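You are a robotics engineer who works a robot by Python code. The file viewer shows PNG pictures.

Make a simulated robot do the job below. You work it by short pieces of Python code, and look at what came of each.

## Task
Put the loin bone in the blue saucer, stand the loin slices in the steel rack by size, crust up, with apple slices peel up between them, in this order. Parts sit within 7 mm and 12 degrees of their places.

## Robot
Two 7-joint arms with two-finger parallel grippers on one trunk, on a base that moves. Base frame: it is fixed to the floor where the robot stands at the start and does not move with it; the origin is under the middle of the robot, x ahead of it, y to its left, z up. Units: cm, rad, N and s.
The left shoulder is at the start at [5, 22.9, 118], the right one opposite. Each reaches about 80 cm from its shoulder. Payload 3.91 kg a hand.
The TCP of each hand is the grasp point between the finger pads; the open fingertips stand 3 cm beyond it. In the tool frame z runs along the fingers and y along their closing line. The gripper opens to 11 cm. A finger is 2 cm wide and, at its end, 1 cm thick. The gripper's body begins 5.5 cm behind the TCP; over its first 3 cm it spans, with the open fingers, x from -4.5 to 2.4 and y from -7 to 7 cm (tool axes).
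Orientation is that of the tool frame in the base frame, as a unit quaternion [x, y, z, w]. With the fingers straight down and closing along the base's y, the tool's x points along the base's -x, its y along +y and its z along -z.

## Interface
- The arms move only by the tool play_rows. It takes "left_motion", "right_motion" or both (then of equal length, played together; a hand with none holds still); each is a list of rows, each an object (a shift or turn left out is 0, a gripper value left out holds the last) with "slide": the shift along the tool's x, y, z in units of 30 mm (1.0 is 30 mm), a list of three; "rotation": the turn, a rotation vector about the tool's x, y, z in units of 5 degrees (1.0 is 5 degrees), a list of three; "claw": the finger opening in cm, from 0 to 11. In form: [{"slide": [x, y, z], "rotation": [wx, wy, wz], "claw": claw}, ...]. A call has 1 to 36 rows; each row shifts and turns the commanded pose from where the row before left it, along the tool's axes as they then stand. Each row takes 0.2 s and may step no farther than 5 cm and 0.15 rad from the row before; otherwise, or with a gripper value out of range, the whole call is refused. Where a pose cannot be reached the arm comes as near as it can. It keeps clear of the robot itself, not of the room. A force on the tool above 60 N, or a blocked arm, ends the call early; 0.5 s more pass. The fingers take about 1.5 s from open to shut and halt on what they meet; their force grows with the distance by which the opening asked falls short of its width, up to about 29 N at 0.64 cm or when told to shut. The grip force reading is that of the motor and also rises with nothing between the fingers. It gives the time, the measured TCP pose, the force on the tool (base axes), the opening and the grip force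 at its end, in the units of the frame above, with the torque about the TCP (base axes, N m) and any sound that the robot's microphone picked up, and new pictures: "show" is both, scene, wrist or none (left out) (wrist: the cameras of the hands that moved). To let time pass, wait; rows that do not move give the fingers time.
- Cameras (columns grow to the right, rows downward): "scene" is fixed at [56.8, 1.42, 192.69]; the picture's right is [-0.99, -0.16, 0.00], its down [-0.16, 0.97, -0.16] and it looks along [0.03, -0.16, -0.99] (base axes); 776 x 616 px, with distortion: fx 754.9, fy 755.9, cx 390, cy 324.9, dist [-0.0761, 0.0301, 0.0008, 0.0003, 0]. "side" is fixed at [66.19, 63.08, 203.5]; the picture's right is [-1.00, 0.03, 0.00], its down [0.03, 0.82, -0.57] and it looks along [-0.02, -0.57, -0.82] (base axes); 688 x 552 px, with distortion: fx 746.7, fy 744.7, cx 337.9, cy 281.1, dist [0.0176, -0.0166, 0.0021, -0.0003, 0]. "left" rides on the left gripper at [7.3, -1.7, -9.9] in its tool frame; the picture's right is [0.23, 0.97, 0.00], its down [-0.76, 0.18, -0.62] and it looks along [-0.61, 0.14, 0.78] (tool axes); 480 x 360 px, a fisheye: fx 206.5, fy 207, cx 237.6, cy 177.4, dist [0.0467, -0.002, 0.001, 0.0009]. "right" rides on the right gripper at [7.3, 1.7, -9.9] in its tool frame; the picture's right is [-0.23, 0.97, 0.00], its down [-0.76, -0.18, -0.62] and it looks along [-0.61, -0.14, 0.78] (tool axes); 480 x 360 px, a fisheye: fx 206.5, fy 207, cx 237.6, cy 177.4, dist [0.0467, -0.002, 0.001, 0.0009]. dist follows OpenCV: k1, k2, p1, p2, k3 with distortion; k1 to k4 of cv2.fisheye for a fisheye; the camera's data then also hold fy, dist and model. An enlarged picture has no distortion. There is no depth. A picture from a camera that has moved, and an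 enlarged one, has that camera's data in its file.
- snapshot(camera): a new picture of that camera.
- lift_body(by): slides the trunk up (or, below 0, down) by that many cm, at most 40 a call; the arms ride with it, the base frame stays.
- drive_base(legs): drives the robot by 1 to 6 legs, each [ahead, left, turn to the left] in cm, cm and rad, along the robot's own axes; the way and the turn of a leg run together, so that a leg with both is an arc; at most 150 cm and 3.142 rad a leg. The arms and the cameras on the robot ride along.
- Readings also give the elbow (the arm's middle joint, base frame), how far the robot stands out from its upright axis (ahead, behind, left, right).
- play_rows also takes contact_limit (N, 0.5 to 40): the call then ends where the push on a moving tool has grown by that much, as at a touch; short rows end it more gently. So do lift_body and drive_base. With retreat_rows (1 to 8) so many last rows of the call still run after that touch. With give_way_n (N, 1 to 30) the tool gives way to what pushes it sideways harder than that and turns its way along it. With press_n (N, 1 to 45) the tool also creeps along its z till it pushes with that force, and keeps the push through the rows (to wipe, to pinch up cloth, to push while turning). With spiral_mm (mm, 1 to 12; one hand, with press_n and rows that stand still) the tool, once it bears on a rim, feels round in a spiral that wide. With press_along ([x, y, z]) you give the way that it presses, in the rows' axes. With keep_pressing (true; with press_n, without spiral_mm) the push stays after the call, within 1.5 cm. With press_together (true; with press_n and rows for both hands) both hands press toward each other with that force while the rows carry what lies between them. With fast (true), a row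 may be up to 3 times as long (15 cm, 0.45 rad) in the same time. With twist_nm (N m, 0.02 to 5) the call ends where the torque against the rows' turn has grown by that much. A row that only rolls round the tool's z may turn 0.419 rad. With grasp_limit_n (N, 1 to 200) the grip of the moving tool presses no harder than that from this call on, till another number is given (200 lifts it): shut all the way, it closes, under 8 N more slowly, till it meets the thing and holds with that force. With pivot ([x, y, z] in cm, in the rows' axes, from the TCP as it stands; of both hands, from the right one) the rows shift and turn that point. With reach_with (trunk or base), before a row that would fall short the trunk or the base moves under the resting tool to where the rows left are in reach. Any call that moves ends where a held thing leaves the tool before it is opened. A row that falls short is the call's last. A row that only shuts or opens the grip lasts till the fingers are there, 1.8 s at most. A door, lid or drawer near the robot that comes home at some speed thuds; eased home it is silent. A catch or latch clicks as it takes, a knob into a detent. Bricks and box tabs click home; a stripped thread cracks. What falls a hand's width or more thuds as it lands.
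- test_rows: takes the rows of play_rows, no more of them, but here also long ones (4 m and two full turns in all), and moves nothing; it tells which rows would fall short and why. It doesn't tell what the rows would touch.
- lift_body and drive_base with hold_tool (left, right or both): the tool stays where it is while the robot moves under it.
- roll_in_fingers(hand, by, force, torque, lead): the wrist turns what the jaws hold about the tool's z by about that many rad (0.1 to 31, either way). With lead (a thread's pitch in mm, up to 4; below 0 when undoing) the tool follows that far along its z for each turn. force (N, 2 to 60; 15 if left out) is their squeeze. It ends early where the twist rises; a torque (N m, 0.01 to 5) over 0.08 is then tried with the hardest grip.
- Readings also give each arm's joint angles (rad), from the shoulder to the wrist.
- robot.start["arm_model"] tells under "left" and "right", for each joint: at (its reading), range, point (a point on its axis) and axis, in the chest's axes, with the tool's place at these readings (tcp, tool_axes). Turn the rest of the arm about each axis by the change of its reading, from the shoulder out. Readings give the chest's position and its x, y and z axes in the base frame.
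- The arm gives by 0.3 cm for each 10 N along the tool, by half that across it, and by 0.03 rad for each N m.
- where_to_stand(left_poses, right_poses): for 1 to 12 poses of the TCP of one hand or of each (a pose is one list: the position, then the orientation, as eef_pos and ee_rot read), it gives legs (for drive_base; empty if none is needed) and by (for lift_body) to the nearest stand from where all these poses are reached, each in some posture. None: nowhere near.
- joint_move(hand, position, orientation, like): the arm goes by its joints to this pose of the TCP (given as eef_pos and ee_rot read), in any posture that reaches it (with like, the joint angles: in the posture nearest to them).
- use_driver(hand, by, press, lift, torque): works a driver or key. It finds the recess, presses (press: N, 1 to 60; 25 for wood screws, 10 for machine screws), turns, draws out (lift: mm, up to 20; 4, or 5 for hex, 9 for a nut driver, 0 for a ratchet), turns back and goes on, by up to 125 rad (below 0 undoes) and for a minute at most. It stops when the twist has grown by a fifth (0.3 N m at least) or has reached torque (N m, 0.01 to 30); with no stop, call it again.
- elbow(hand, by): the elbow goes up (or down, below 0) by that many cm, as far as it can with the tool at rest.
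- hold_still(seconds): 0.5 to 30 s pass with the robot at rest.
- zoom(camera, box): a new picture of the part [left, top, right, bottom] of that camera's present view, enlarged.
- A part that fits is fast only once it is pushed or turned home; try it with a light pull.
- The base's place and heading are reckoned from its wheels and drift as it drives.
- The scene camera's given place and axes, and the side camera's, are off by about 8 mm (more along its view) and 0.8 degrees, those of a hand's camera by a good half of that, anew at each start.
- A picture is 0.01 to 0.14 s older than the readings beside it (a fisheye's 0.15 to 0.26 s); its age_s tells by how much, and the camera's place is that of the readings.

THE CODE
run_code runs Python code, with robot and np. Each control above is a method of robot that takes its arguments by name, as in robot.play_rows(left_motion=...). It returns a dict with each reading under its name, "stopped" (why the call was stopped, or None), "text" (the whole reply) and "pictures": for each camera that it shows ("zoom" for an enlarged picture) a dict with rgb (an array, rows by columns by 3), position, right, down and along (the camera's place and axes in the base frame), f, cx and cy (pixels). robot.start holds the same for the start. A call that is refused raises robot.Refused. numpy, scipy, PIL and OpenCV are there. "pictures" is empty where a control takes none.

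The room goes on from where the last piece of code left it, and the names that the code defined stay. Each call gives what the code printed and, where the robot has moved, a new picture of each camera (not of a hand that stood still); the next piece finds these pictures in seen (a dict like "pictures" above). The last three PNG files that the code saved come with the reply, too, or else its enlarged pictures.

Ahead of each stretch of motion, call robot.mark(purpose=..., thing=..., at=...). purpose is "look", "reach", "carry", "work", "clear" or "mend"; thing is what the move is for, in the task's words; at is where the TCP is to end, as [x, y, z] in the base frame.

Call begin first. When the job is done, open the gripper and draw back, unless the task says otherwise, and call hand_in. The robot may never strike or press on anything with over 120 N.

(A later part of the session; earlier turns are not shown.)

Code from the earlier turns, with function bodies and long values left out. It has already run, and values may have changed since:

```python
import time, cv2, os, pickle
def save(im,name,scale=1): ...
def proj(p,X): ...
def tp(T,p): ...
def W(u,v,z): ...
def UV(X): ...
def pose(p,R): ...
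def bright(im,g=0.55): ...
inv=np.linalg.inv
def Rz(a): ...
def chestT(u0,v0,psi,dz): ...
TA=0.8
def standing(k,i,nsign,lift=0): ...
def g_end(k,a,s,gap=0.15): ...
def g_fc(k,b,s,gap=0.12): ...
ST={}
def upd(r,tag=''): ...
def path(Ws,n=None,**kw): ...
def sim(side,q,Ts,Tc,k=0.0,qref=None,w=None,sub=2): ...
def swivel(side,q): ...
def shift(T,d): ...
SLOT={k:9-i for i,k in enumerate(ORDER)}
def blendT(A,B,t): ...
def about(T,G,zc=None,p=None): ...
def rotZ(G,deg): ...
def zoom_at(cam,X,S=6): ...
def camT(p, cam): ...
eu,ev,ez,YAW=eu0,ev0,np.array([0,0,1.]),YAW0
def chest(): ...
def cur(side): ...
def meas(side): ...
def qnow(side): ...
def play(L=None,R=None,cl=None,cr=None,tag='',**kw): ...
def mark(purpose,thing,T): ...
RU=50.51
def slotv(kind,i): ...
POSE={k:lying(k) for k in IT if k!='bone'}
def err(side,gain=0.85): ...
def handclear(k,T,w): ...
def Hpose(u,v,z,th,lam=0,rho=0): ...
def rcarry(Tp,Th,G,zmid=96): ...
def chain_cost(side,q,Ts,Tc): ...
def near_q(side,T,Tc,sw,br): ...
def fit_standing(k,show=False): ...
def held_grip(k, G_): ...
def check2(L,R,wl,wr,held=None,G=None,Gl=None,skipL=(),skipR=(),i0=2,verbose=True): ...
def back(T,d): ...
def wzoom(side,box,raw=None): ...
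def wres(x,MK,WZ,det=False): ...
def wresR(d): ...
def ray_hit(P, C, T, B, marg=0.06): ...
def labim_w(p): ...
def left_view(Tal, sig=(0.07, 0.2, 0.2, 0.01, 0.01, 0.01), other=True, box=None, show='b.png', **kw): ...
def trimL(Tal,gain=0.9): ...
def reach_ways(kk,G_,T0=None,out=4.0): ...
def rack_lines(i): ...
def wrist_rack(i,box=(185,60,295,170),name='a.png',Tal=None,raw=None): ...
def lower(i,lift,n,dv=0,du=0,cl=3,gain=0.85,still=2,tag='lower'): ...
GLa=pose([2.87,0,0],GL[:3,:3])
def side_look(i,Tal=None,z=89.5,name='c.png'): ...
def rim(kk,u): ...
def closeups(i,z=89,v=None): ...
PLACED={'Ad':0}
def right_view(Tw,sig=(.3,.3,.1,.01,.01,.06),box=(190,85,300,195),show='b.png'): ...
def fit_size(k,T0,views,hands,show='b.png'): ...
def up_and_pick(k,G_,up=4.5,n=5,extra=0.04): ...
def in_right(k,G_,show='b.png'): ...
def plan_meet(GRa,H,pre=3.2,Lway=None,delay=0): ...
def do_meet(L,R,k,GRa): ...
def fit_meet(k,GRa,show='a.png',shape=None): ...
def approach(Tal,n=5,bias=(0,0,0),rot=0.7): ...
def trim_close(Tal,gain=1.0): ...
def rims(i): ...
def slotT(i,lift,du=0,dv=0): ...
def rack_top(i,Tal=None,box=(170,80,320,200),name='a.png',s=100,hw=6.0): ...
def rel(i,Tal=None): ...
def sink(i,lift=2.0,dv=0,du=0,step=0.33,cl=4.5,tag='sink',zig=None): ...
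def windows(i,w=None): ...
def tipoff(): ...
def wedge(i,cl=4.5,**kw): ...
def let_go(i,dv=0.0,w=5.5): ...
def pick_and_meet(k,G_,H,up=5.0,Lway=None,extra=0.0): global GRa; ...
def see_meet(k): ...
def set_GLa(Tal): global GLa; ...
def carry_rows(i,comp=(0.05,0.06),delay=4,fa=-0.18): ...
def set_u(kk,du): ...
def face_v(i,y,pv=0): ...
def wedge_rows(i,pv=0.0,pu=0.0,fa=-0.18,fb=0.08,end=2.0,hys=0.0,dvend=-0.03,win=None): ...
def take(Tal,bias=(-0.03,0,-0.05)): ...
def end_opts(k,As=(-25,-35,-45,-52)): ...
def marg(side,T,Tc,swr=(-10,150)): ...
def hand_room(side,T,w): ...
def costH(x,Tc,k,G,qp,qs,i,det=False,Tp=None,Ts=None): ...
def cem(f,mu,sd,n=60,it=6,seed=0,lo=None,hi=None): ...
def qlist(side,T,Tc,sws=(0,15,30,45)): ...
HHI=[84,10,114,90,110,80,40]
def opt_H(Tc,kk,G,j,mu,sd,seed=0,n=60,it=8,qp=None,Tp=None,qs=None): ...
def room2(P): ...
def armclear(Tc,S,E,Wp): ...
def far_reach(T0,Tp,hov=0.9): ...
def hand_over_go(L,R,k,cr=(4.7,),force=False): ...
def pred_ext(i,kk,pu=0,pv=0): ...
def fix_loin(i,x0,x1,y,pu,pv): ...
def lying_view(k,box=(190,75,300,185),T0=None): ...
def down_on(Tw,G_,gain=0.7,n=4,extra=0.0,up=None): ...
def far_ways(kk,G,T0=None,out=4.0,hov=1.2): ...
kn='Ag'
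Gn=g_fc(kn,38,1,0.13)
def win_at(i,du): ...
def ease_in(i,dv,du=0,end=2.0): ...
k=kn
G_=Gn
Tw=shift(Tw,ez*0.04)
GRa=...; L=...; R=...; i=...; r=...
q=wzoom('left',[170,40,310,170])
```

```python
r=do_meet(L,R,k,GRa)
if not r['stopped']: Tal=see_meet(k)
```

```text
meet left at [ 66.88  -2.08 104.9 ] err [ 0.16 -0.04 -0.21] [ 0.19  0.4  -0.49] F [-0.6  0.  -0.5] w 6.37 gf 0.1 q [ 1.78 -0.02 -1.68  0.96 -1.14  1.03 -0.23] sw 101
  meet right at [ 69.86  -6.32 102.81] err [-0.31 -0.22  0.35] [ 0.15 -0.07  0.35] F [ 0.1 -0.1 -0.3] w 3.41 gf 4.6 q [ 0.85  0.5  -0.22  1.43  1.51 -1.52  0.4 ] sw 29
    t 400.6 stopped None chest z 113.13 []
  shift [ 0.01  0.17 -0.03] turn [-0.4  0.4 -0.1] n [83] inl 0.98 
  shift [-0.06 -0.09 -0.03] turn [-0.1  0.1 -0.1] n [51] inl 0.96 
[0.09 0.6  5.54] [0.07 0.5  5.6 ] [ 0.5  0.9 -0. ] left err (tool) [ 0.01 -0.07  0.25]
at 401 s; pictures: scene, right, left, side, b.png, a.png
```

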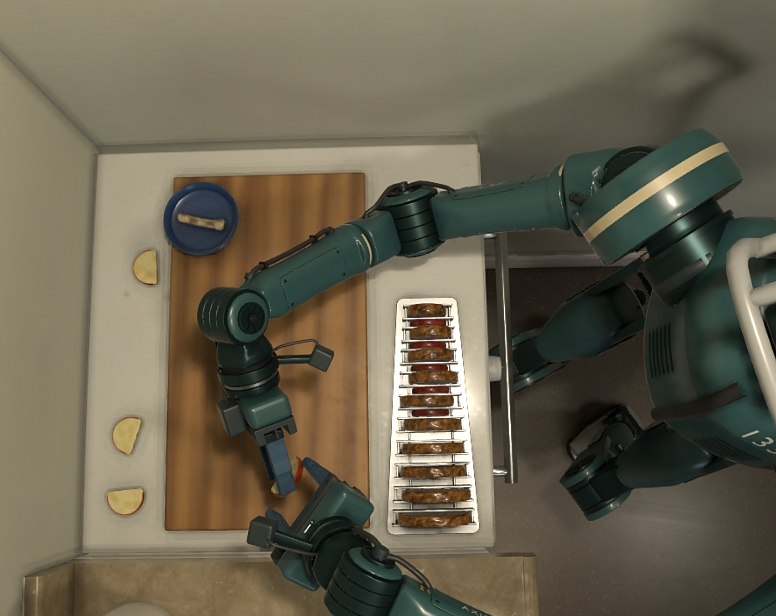

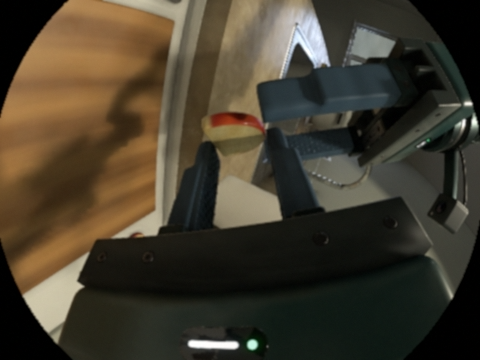

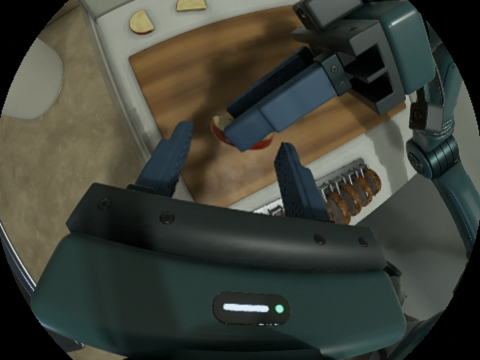

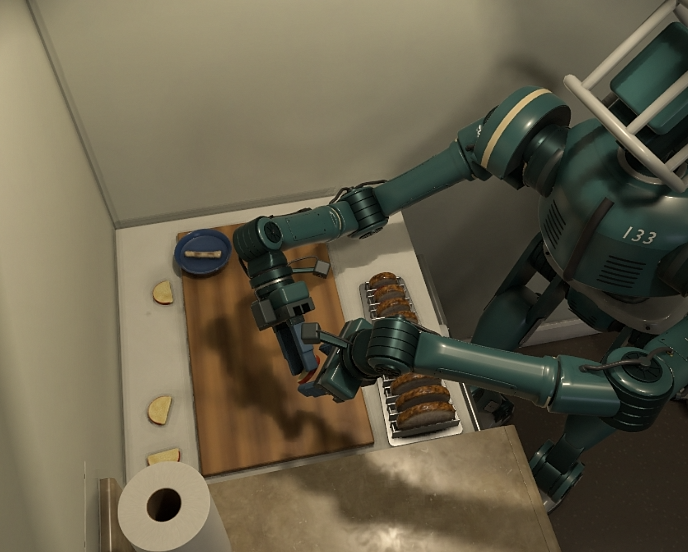

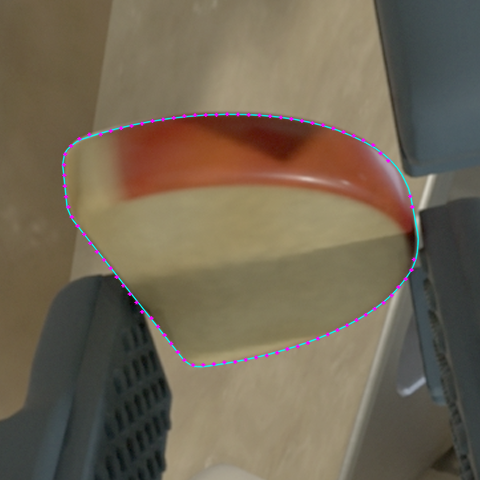

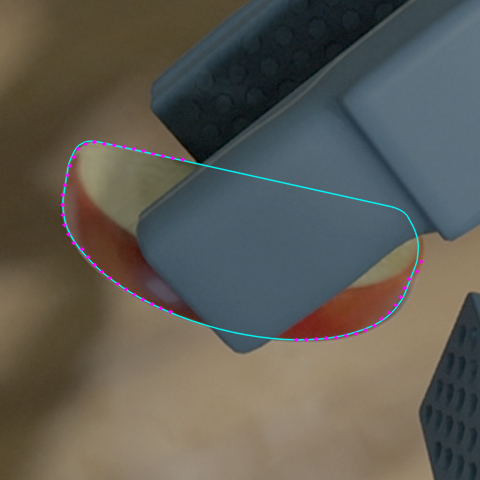

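```python
Tal=take(Tal,bias=(0,0,-0.08))
```

```text
approach left at [ 67.66  -3.65 102.81] err [ 0.03 -0.12  0.  ] [ 0.22  0.17 -0.3 ] F [-1.3 -0.3 -0.1] w 6.37 gf 0.0 q [ 1.75 -0.06 -1.7   0.94 -1.17  0.97 -0.21] sw 102
    t 402.6 stopped None chest z 113.13 []
  moved (tool) [0.09 0.66 2.64] asked [-0.01  0.52  2.83]
  shift [0.04 0.   0.01] turn [0.1 0.1 0. ] n [44] inl 0.82 
  in left hand: off-plane -0.05 along -0.12 past 0.07 tilt [-0.1  0.2 -0. ]
  close left at [ 67.78  -3.54 102.78] err [ 0.12 -0.11  0.08] [ 0.26  0.35 -0.53] F [-0.6 -0.4  0.4] w 5.18 gf 4.1 q [ 1.74 -0.06 -1.7   0.94 -1.17  0.98 -0.22] sw 101
    t 404.3 stopped None chest z 113.13 []
  shift [-0.02  0.    0.06] turn [-0.3  0.6 -0.2] n [38] inl 0.84 
  in left hand: off-plane 0.00 along 0.03 past 0.10 tilt [-0.1  1.   0.1]
at 404 s; pictures: scene, left, side, b.png
```

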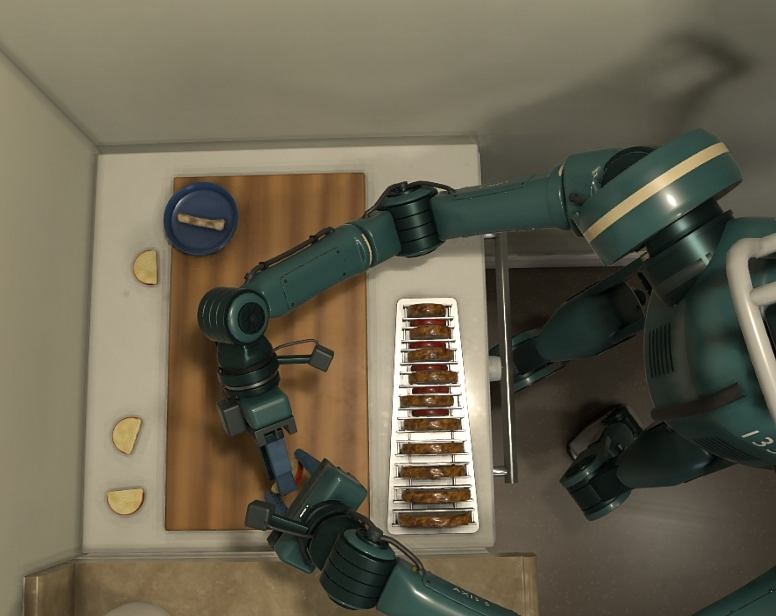

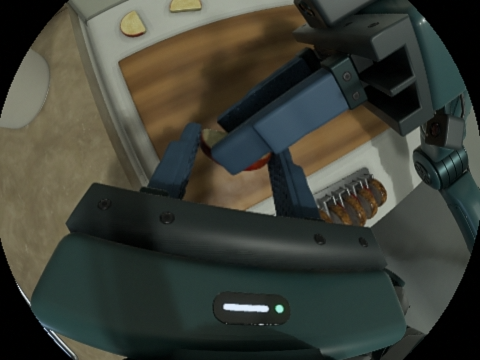

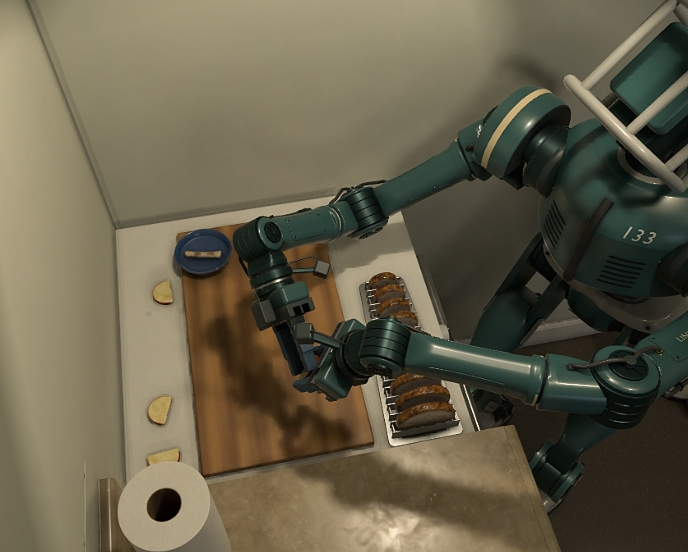

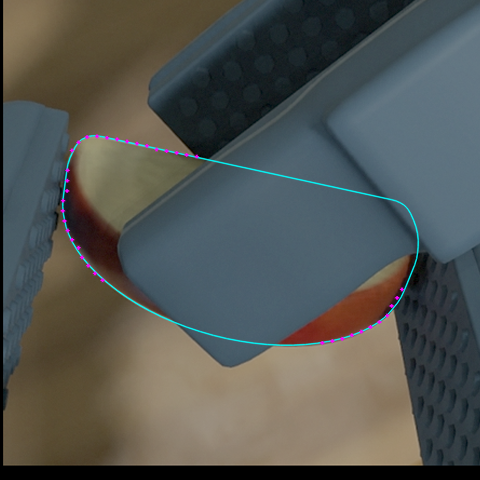

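```python
set_GLa(Tal); i=5
C=chest(); B1=(*UV(C[:3,3])[:2],np.degrees(np.arctan2(C[:3,0]@ev,C[:3,0]@eu)),C[2,3]-117.92); print(np.round(B1,2))
for v0 in(-13,-11.5,-10):
    Tc=chestT(10.8,v0,B1[2],B1[3])
    f=lambda T:[(a[3],a[4],a[6]) for a in qlist('right',T,Tc,(40,)) if a[0]<0]
    print(v0,'left',[round(near_q('left',slotT(j,2),Tc,112,1)[1]+0.401,2) for j in(6,7,8)],'Ai',[(b_,f(POSE['Ai']@g_fc('Ai',b_,1,0.13))) for b_ in(38,42,45)],'Ah',[(a,f(POSE['Ah']@g_end('Ah',a,1,0.13))) for a in(-25,-30,-35)],'Af',[(a,f(POSE['Af']@g_end('Af',a,1,0.13))) for a in(-20,-25)])
```

```text
[ 10.86 -18.89  30.26  -5.11]
-13 left [np.float64(0.2), np.float64(0.29), np.float64(0.37)] Ai [(38, []), (42, []), (45, [(0.28, -0.83, 6.8)])] Ah [(-25, []), (-30, []), (-35, [])] Af [(-20, [(0.72, -1.38, 8.6)]), (-25, [(0.87, -1.34, 7.1)])]
-11.5 left [np.float64(0.16), np.float64(0.25), np.float64(0.33)] Ai [(38, []), (42, [(0.3, -0.88, 6.9)]), (45, [(0.47, -0.91, 4.8)])] Ah [(-25, []), (-30, []), (-35, [(0.37, -1.15, 7.2)])] Af [(-20, [(0.7, -1.38, 8.5)]), (-25, [(0.86, -1.34, 7.9)])]
-10 left [np.float64(0.12), np.float64(0.21), np.float64(0.29)] Ai [(38, []), (42, [(0.47, -0.95, 5.1)]), (45, [(0.58, -0.95, 3.6)])] Ah [(-25, []), (-30, []), (-35, [(0.49, -1.2, 5.9)])] Af [(-20, [(0.68, -1.37, 8.1)]), (-25, [(0.84, -1.33, 7.4)])]
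at 404 s; pictures: none, as the robot has not moved
```

```python
ZBR=86.14
def on_board(u,v,ang): return pose(W(u,v,ZBR+TA/2),Rz(YAW+np.radians(ang)))
def ways_set(T0,G,Tset,hov=1.0):
    Te=Tset@G; c0=(T0@inv(G))[:3,3]; c1=Tset[:3,3]; p=c0*0.8+c1*0.2; p[2]=c1[2]+2.6; p2=c0*0.15+c1*0.85; p2[2]=c1[2]+2.8
    return [T0,(shift(T0,ez*2.2),0.6),about(blendT(T0,Te,0.25),G,p=p),about(blendT(T0,Te,0.92),G,p=p2),(shift(Te,ez*hov),0.5)]
def ways_regrip(T0,Tset,G2,hov=1.0):
    Te=Tset@G2; tip=pose([0,0,3],np.eye(3)); f=lambda t,h:shift(blendT(T0@tip,Te@tip,t)@inv(tip),ez*h)
    return [T0,(shift(T0,ez*1.7),0.6),f(0.15,2.6),f(0.5,2.8),f(0.92,2.4),(shift(Te,ez*hov),0.6)]
def cc(q,Ws,Tc,rmin=4.0):
    rows=path(Ws,vl=6,va=0.22); c,m,cl,st_,qe=chain_cost('right',q,rows,Tc); return c+1.5*max(0,rmin-cl)+0.08*len(rows),m,cl,qe,len(rows)
def far_ways2(T0,Tp,out=4.0,hov=1.2,bow=5.0):
    B=back(T0,out); Th=shift(Tp,ez*hov); M1=blendT(B,Th,0.5); M1[:3,3]+=eu*bow+ez*1.0; M=blendT(B,Th,0.92); M[:3,3]=B[:3,3]*0.15+Th[:3,3]*0.85+eu*bow*0.4; M[2,3]=max(M[2,3],Th[2,3]+5)
    return [T0,(back(T0,out*0.5),0.7),B,M1,M,shift(Th,ez*1.8),(Th,0.5)]
Tc=chest(); G1s={}
for a,mis in((-15,0),(-20,0),(-20,8),(-20,-8),(-25,0)):
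    G=rotZ(g_end('Af',a,1,0.13),mis); Tp=POSE['Af']@G
    for bow in(0,5):
        c,m,cl,qe,n=cc(qnow('right'),far_ways2(cur('right'),Tp,bow=bow)+[Tp],Tc); print(a,mis,bow,'c %.1f m %.2f room %.1f n %d'%(c,m,cl,n),qe.round(2),round(swivel('right',qe)),'clear %.1f'%handclear('Af',Tp,6.4)); G1s[a,mis,bow]=(G,qe)
```

```text
-15 0 0 c 5.4 m 0.35 room 2.8 n 11 [ 1.2   0.68 -0.64  0.54  0.79 -1.39  0.15] 48 clear 1.5
-15 0 5 c 2.8 m 0.37 room 4.2 n 11 [ 1.21  0.69 -0.66  0.54  0.82 -1.38  0.15] 49 clear 1.5
-20 0 0 c 7.9 m 0.39 room 1.9 n 11 [ 1.08  0.75 -0.58  0.75  0.78 -1.36  0.23] 49 clear 1.7
-20 0 5 c 2.8 m 0.39 room 4.0 n 11 [ 1.09  0.75 -0.61  0.75  0.8  -1.35  0.24] 51 clear 1.7
-20 8 0 c 7.4 m 0.38 room 2.1 n 11 [ 1.08  0.75 -0.57  0.73  0.83 -1.35  0.07] 49 clear 1.4
-20 8 5 c 3.3 m 0.38 room 3.7 n 11 [ 1.09  0.76 -0.6   0.73  0.85 -1.34  0.07] 50 clear 1.4
-20 -8 0 c 8.2 m 0.40 room 1.9 n 11 [ 1.09  0.73 -0.6   0.75  0.74 -1.37  0.39] 50 clear 1.2
-20 -8 5 c 2.7 m 0.40 room 4.1 n 12 [ 1.1   0.74 -0.63  0.75  0.76 -1.37  0.4 ] 51 clear 1.2
-25 0 0 c 11.4 m 0.41 room 1.0 n 11 [ 0.98  0.79 -0.54  0.9   0.76 -1.31  0.3 ] 50 clear 1.6
-25 0 5 c 7.0 m 0.41 room 2.2 n 12 [ 0.99  0.8  -0.57  0.9   0.78 -1.3   0.31] 52 clear 1.6
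at 404 s; pictures: none, as the robot has not moved
```

```python
def cost_set(x,kk,G,q0,Tp,Tc,Hh,det=False):
    u,v,ang,b_=x; Tset=on_board(u,v,ang); G2=g_fc(kk,b_,1,0.13)
    c1,m1,r1,q1,n1=cc(q0,ways_set(Tp,G,Tset,0),Tc); c2,m2,r2,q2,n2=cc(q1,ways_regrip(Tset@G,Tset,G2,0),Tc)
    Gh=held_grip(kk,G2); c3,m3,r3,q3,n3=cc(q2,rcarry(Tset@G2,Hh@Gh,Gh,zmid=93),Tc)
    old=POSE[kk]; POSE[kk]=Tset; hc=min(handclear(kk,shift(Tset@G,ez*1.5),6.4),handclear(kk,shift(Tset@G2,ez*1.5),4.7)); POSE[kk]=old
    if det: print(np.round(x,1),'set',round(c1,1),round(m1,2),round(r1,1),n1,q1.round(2),'| regrip',round(c2,1),round(m2,2),round(r2,1),n2,q2.round(2),'| to H',round(c3,1),round(m3,2),round(r3,1),n3,q3.round(2),'hc %.1f'%hc)
    return c1+c2+c3+3*max(0,1.4-hc)
G1,q1=G1s[-20,0,5]; Tp1=POSE['Af']@G1; Hh=Hpose(70,-3,100.5,52,42,0)
b=cem(lambda x:cost_set(x,'Af',G1,q1,Tp1,Tc,Hh),[81,-18,50,25],[3,5,25,8],n=40,it=6,lo=[66,-30,-20,0],hi=[84,-4,110,38]); cost_set(b[1],'Af',G1,q1,Tp1,Tc,Hh,True); SETF=b[1]
```

```text
[ 83.9 -12.4  72.1  17.3] set 2.3 0.51 3.9 10 [ 1.18  0.49 -0.7   0.78  1.06 -1.46 -0.66] | regrip 1.9 0.4 6.7 11 [ 1.22  0.31 -0.75  0.73  0.55 -1.58  1.03] | to H 2.3 0.17 5.0 10 [ 1.12  0.35 -0.3   1.04  1.41 -1.83  0.2 ] hc 1.7
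at 404 s; pictures: none, as the robot has not moved
```

```python
POSE['Lh']=fit_standing('Lh'); POSE['La']=fit_standing('La')
def tidy(kk):
    p=UV(POSE[kk][:3,3]); POSE[kk]=shift(standing(kk,SLOT[kk],-1),eu*(p[0]-RU)+ev*(p[1]-slotv('L',SLOT[kk])))
tidy('Lh'); tidy('La'); print(windows(i,2.53))
kn='Af'; Gn=G1; R=path(far_ways2(cur('right'),Tp1)); L=carry_rows(i,comp=(-0.08,0.03),delay=5)
r=hand_over_go(L,R,k,cr=(6.4,))
if r: rack_top(i,hw=6.0); Tal=left_view(inv(GLa),other=False); closeups(i,92)
```

```text
Lh 48 50   centre off [-0.06  0.04 -0.02] tilt [-0.  -0.2 -0.5] bottom off u,v [-0.05  0.04] above dividers -2.35
La 52 62   centre off [0.51 0.   0.16] tilt [-0.   0.  -0.8] bottom off u,v [0.51 0.  ] above dividers -2.17
(np.float64(0.33), np.float64(-0.05), np.float64(5.97), np.float64(6.31))
   left n 21 step [2.19 0.13] err 0.0 lim j2 0.28 room 16.7 dq 0.06 sw 113 [ 1.84 -0.12 -1.83  1.44 -1.25  1.33 -0.62] [('held/Lh', 0.47, 20), ('held/Lg', 0.6, 16), ('Lg', 0.68, 18)]
   right n 17 step [3.54 0.12] err 0.0 lim j6 0.39 room 3.9 dq 0.11 sw 51 [ 1.11  0.76 -0.62  0.76  0.81 -1.38  0.24] [('Af', 0.79, 16), ('room', 1.33, 20), ('saucer', 1.92, 16)]
   hands [25.4 26.7 27.4 27.5 27.6 27.6 27.6 27.6] min 0.8 arms 4.1 every row is in reach
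  right open right at [ 69.85  -6.32 102.84] err [-0.32 -0.21  0.38] [ 0.17 -0.14  0.34] F [-0.1 -0.1  1.5] w 4.35 gf 0.0 q [ 0.85  0.5  -0.22  1.44  1.51 -1.52  0.4 ] sw 28
    t 405.1 stopped None chest z 113.13 []
  carry left at [50.64 -9.23 95.05] err [ 0.21  0.11 -0.01] [ 0.21  0.42 -0.05] F [-0.3 -0.9  0.8] w 5.06 gf 5.8 q [ 1.85 -0.13 -1.83  1.42 -1.24  1.34 -0.63] sw 113
  carry right at [ 91.25 -35.16  89.15] err [ 0.22 -0.29 -0.04] [ 0.22 -0.    0.48] F [0.9 0.8 0.7] w 6.44 gf 0.0 q [ 1.12  0.74 -0.59  0.71  0.79 -1.37  0.2 ] sw 49
    t 409.4 stopped None chest z 112.97 []
  rel (du,dv,lift) [0.05 0.01 6.07] tilt [ 0.2  0.4 -0. ]
  shift [-0.04 -0.02 -0.02] turn [0.1 1.4 0.6] n [79] inl 0.87 
  in left hand: off-plane -0.06 along -0.02 past -0.01 tilt [ 0.6  1.4 -0.1]
at 409 s; pictures: scene, right, left, side, a.png, b.png, c.png
```

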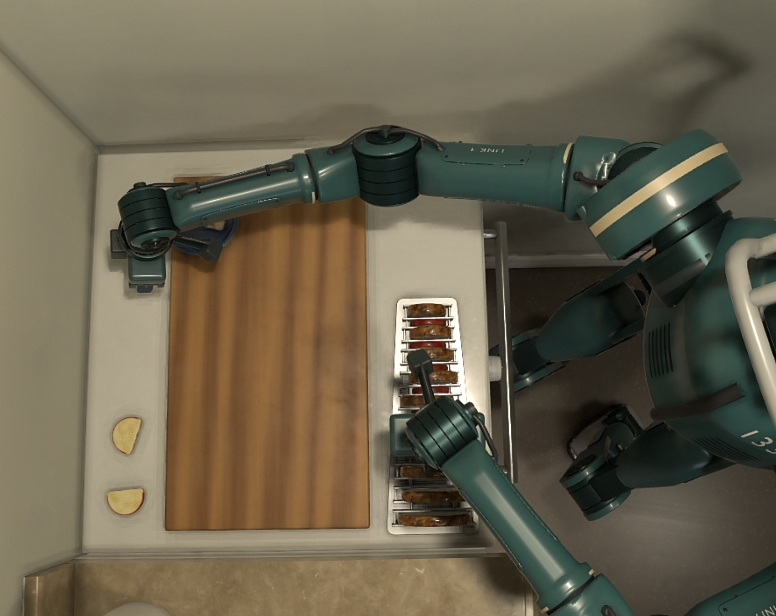

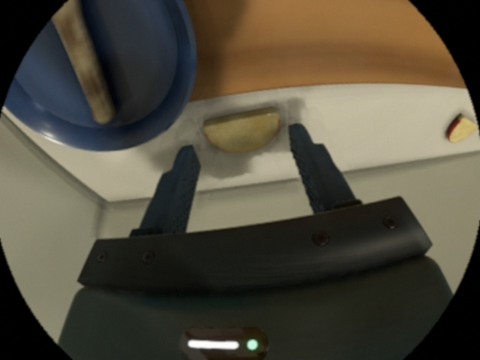

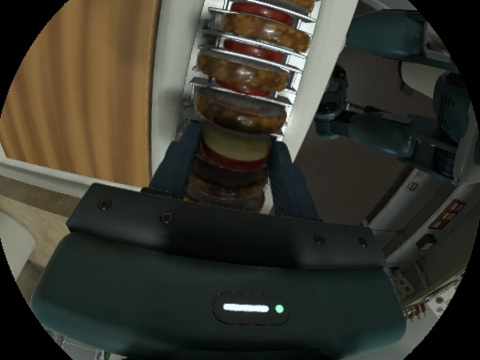

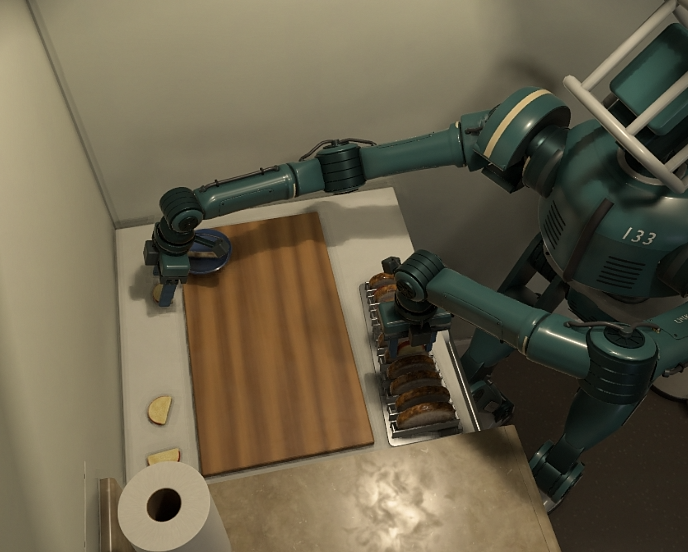

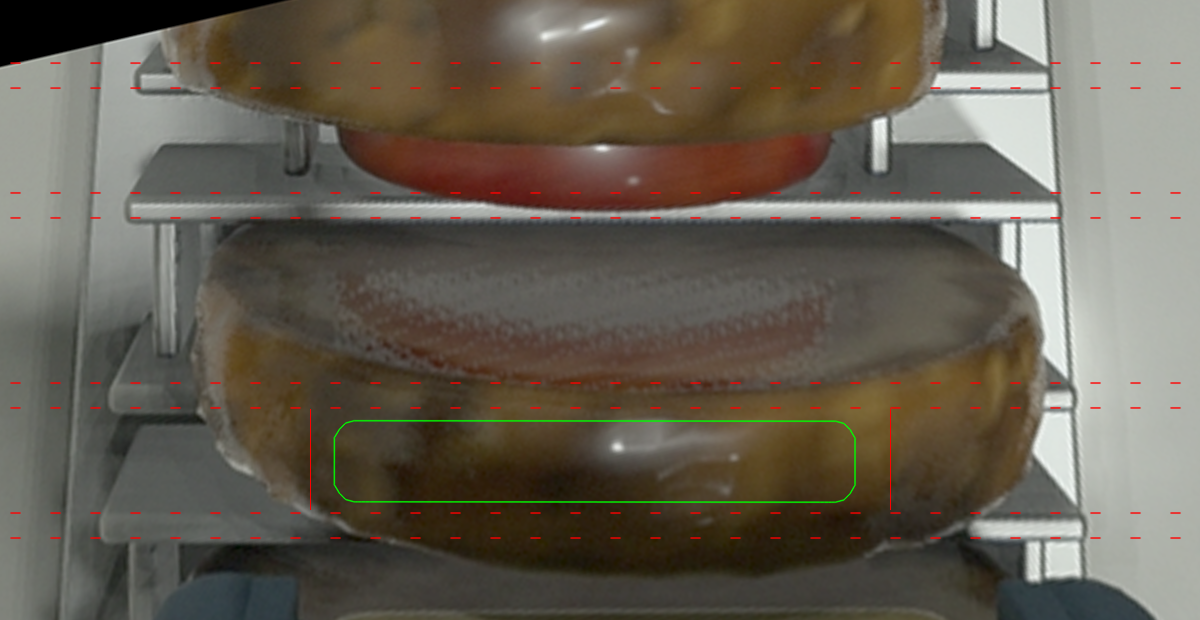

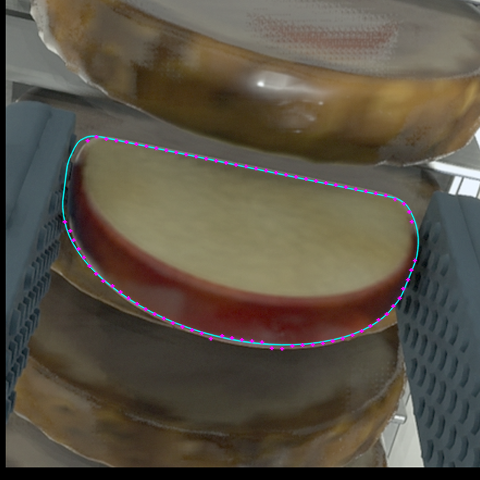

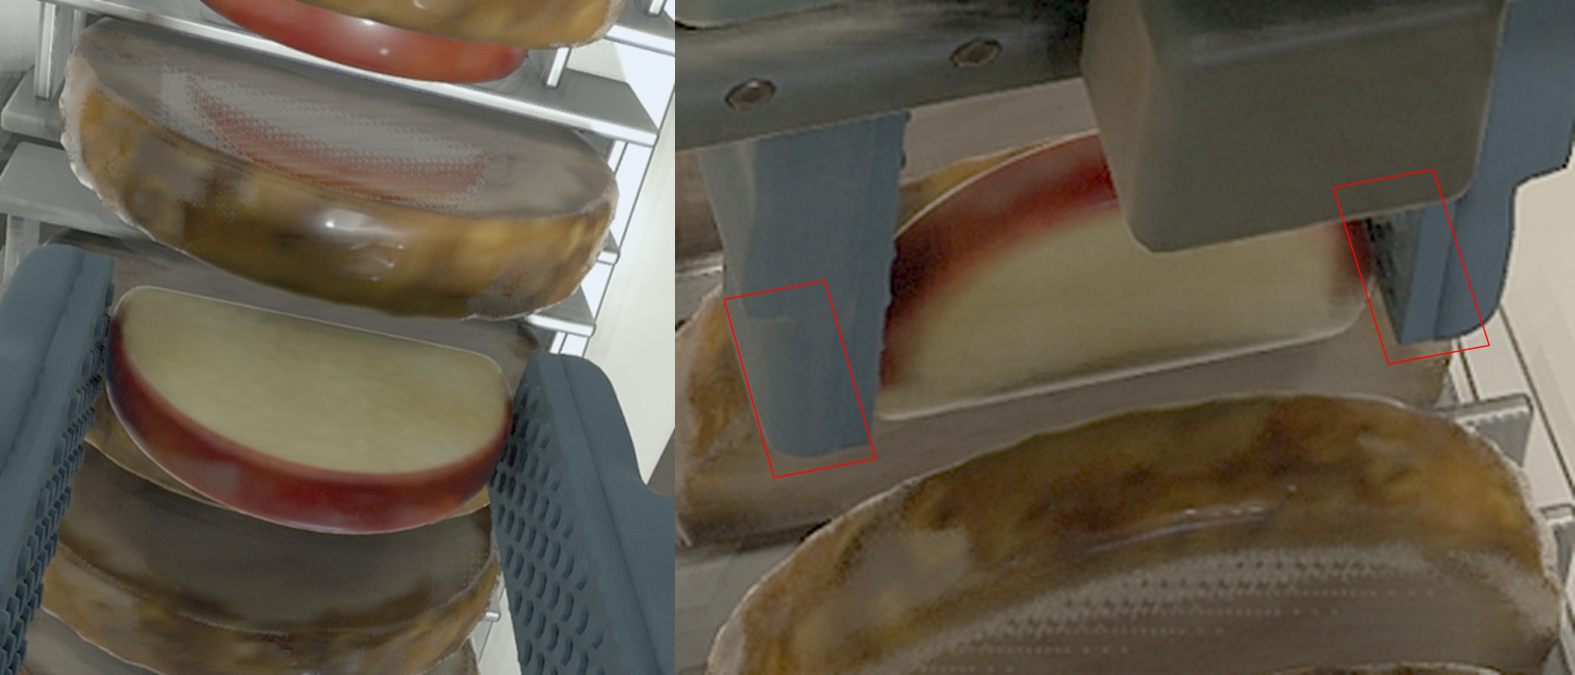

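```python
fv=fix_loin(i,196,1045,577,0.07,0.035); print(face_v(i,577,0.035),windows(i),[np.round(win_at(i,d)[2:],2) for d in(-0.3,-0.15,0,0.15)])
w_=windows(i)
r=wedge(i,pv=0.055,pu=0.07,fa=-0.13,fb=0.24,win=(0,w_[1],w_[2]-0.04,w_[3]-0.04),hys=0.06,end=2.05,dvend=-0.09)
```

```text
Lh pred (187, 1040, 582) now du -0.13 dv 0.00 face -0.90
-0.945530673845293 (np.float64(0.36), np.float64(-0.15), np.float64(5.98), np.float64(6.37)) [array([6.09, 6.46]), array([5.98, 6.37]), array([6.06, 6.32]), array([6.15, 6.41])]
  window 5.94 6.33 du -0.15 tips over flat 0.72 [(-0.15, -0.09, 5.92), (-0.15, -0.09, 5.67), (-0.15, -0.09, 5.41), (-0.15, 0.28, 5.41), (-0.13, 0.28, 5.11), (-0.1, 0.28, 4.82), (-0.08, 0.09, 4.52), (-0.04, -0.09, 4.22), (-0.04, -0.09, 3.78), (-0.03, -0.09, 3.35), (-0.02, -0.09, 2.92), (-0.01, -0.09, 2.48), (0.0, -0.09, 2.05)]
  wedge left at [50.44 -8.92 94.35] err [-0.01  0.46  3.37] [ 0.08  0.03 -0.17] F [-0.4 -0.3  0.3] w 5.06 gf 5.4 q [ 1.84 -0.12 -1.84  1.44 -1.26  1.32 -0.63] sw 113
    t 411.1 stopped stopped in row 6 (left hand): the force on the tool changed by as much as was asked; the commanded pose now lies on the row's line, as far along as the tool got chest z 112.97 ["stopped in row 6 (left hand): the force on the tool changed by as much as was asked; the commanded pose now lies on the row's line, as far along as the tool got"]
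  F [ 0.6 -0.5  0.7]
  rel (du,dv,lift) [-0.13  0.31  5.37] tilt [ 0.1  0.  -0.2]
at 412 s; pictures: scene, left, side, a.png, c.png
```

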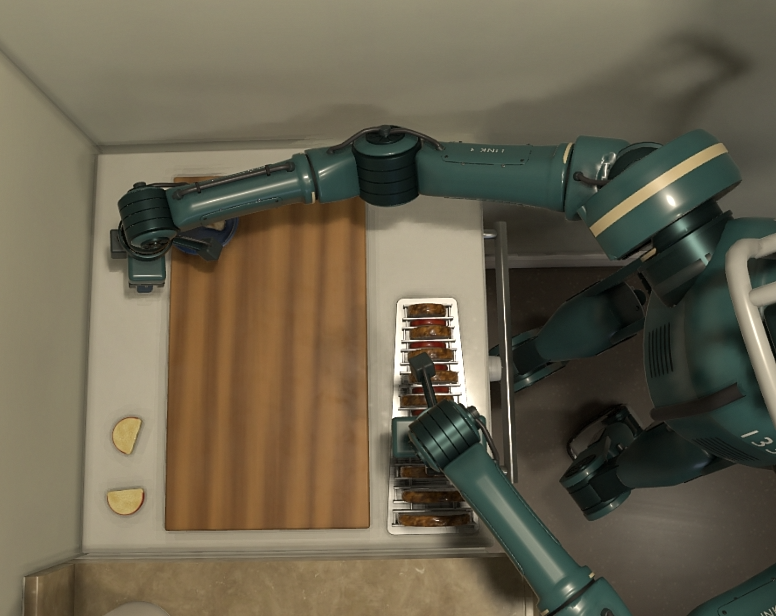

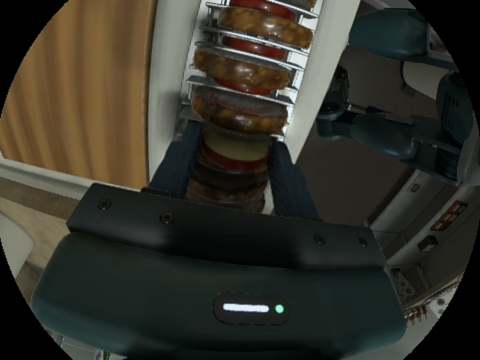

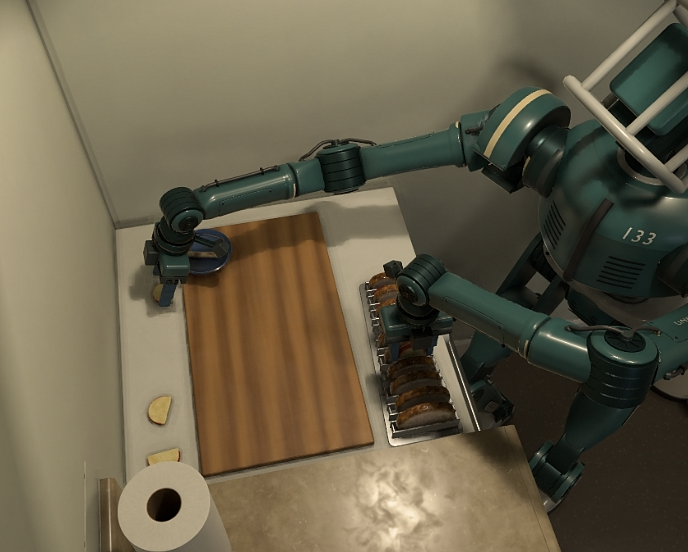

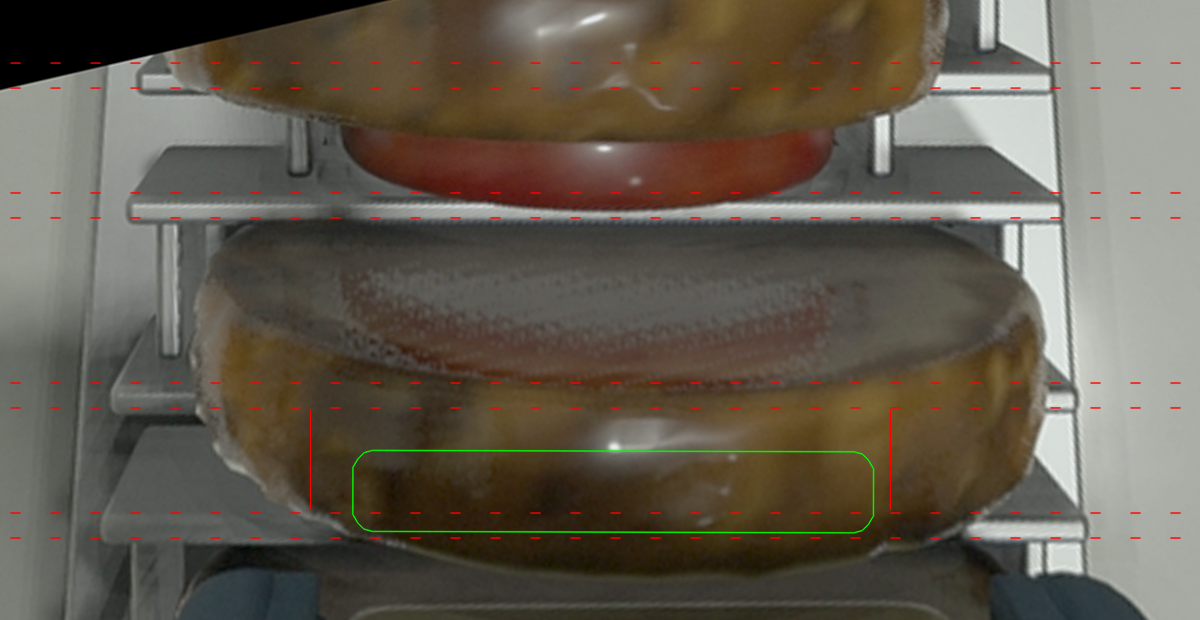

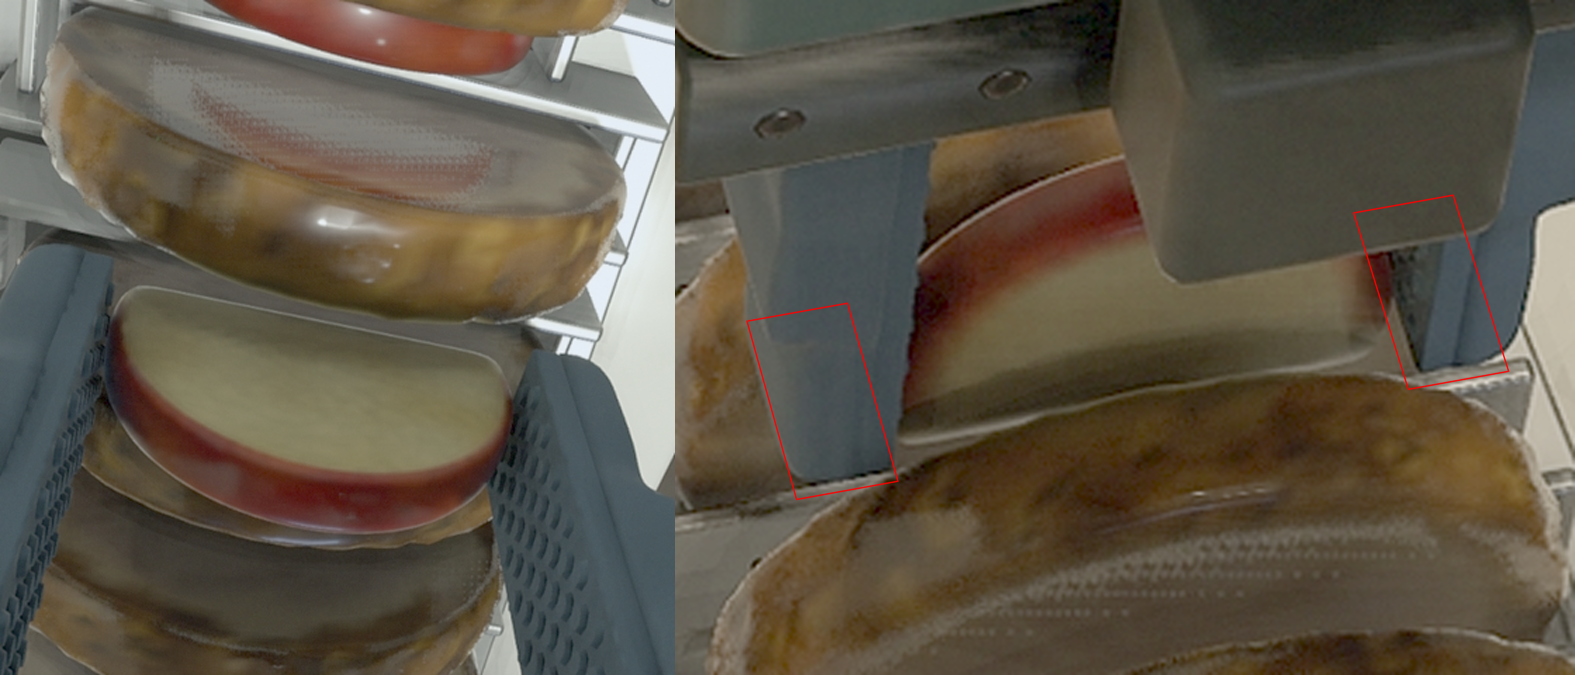

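```python
V=camT(zoom_at('side',W(RU,slotv('A',i)+1,91.4),6),'side'); T=meas('left'); w=ST['left_width']/2; ims=[]
for s in(1,-1):
    c=proj(V,tp(T,[-1,s*(w+0.3),3]))[0]; sc=9; M=np.array([[sc,0,400-sc*c[0]],[0,sc,330-sc*c[1]]]); im=cv2.warpAffine(bright(V['rgb'],0.45),M,(800,600),flags=cv2.INTER_CUBIC); ims.append(im)
save(np.hstack(ims[::-1]),'a.png'); print(ST['left_torque'],ST.get('left_mean force'))
```

```text
[-0.01, 0.0, 0.01] [0.17, 0.07, 0.43]
at 412 s; pictures: a.png
```

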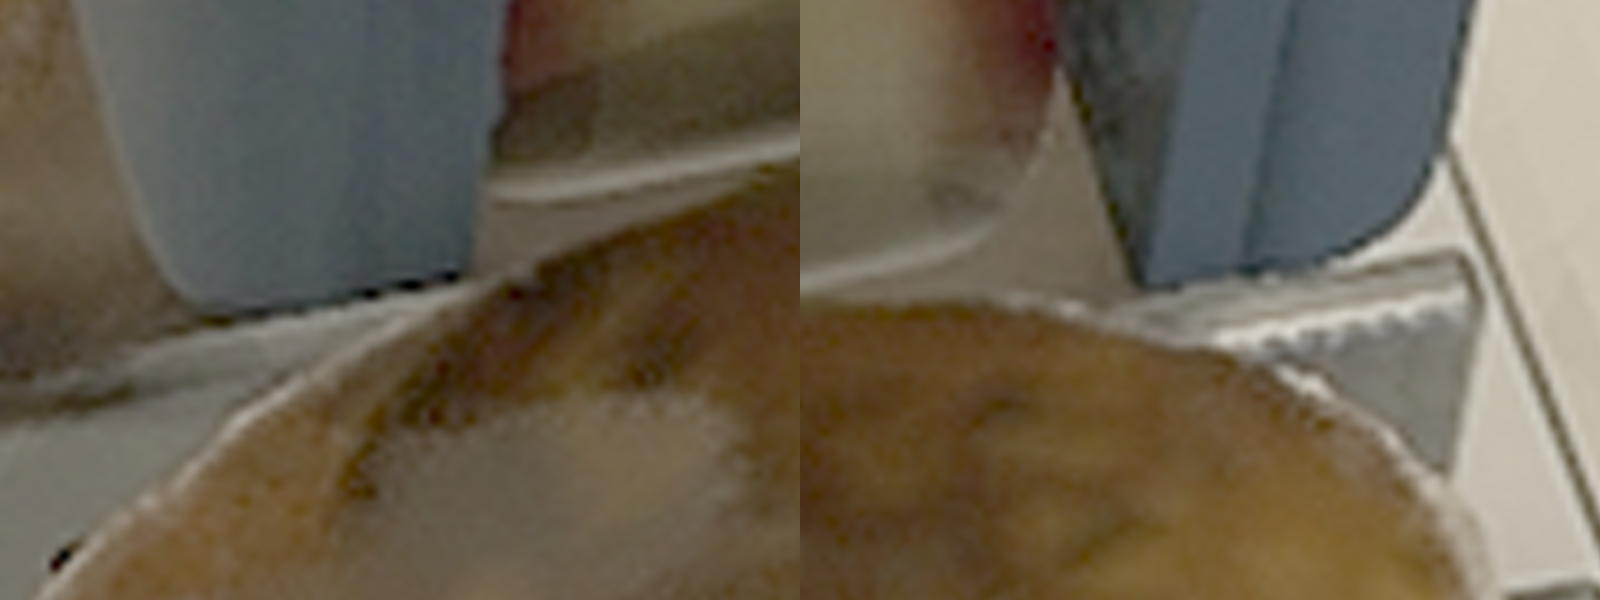

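```python
def rows_rel(P,pv,pu,i):
    c=rel(i); T0=cur('left'); off=-inv(GLa)[0,3]
    return [shift(T0,eu*(p[0]+pu-c[0])+ev*(p[1]+off+pv-c[1])+ez*(p[2]-c[2])) for p in P]
def go_rel(P,pv,pu,i,cl=4.5):
    Ts=rows_rel(P,pv,pu,i); mark('carry','apple slice',Ts[-1]); r=play(L=Ts+[Ts[-1]]*2,tag='wedge',contact_limit=cl)
    if r['stopped']: upd(robot.hold_still(seconds=0.5))
    print('  F',UV(ST['left_contact_force']).round(1)); rack_top(i); closeups(i,88.5+max(0,rel(i)[2]-2.5)); return r
z0=rel(i)[2]
P=[(-0.17,0.02,z0),(-0.17,0.02,z0-0.25),(-0.17,0.15,z0-0.27),(-0.15,0.15,z0-0.55),(-0.12,0.13,z0-0.85),(-0.08,0.03,z0-1.2)]+[(0,-0.03,z) for z in np.linspace(z0-1.6,1.95,5)]
r=go_rel(P,0.045,0.07,i)
```

```text
wedge left at [50.37 -9.01 94.2 ] err [-0.27  0.17  3.28] [-0.07  0.06  0.05] F [-1.   0.1  0.7] w 5.06 gf 6.3 q [ 1.84 -0.12 -1.84  1.44 -1.26  1.32 -0.62] sw 113
    t 413.2 stopped stopped in row 5 (left hand): the force on the tool changed by as much as was asked; the commanded pose now lies on the row's line, as far along as the tool got chest z 112.97 ["stopped in row 5 (left hand): the force on the tool changed by as much as was asked; the commanded pose now lies on the row's line, as far along as the tool got"]
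  F [ 0.5 -1.6  0.4]
  rel (du,dv,lift) [-0.2   0.23  5.23] tilt [ 0.   0.1 -0.1]
at 414 s; pictures: scene, side, a.png, c.png
```

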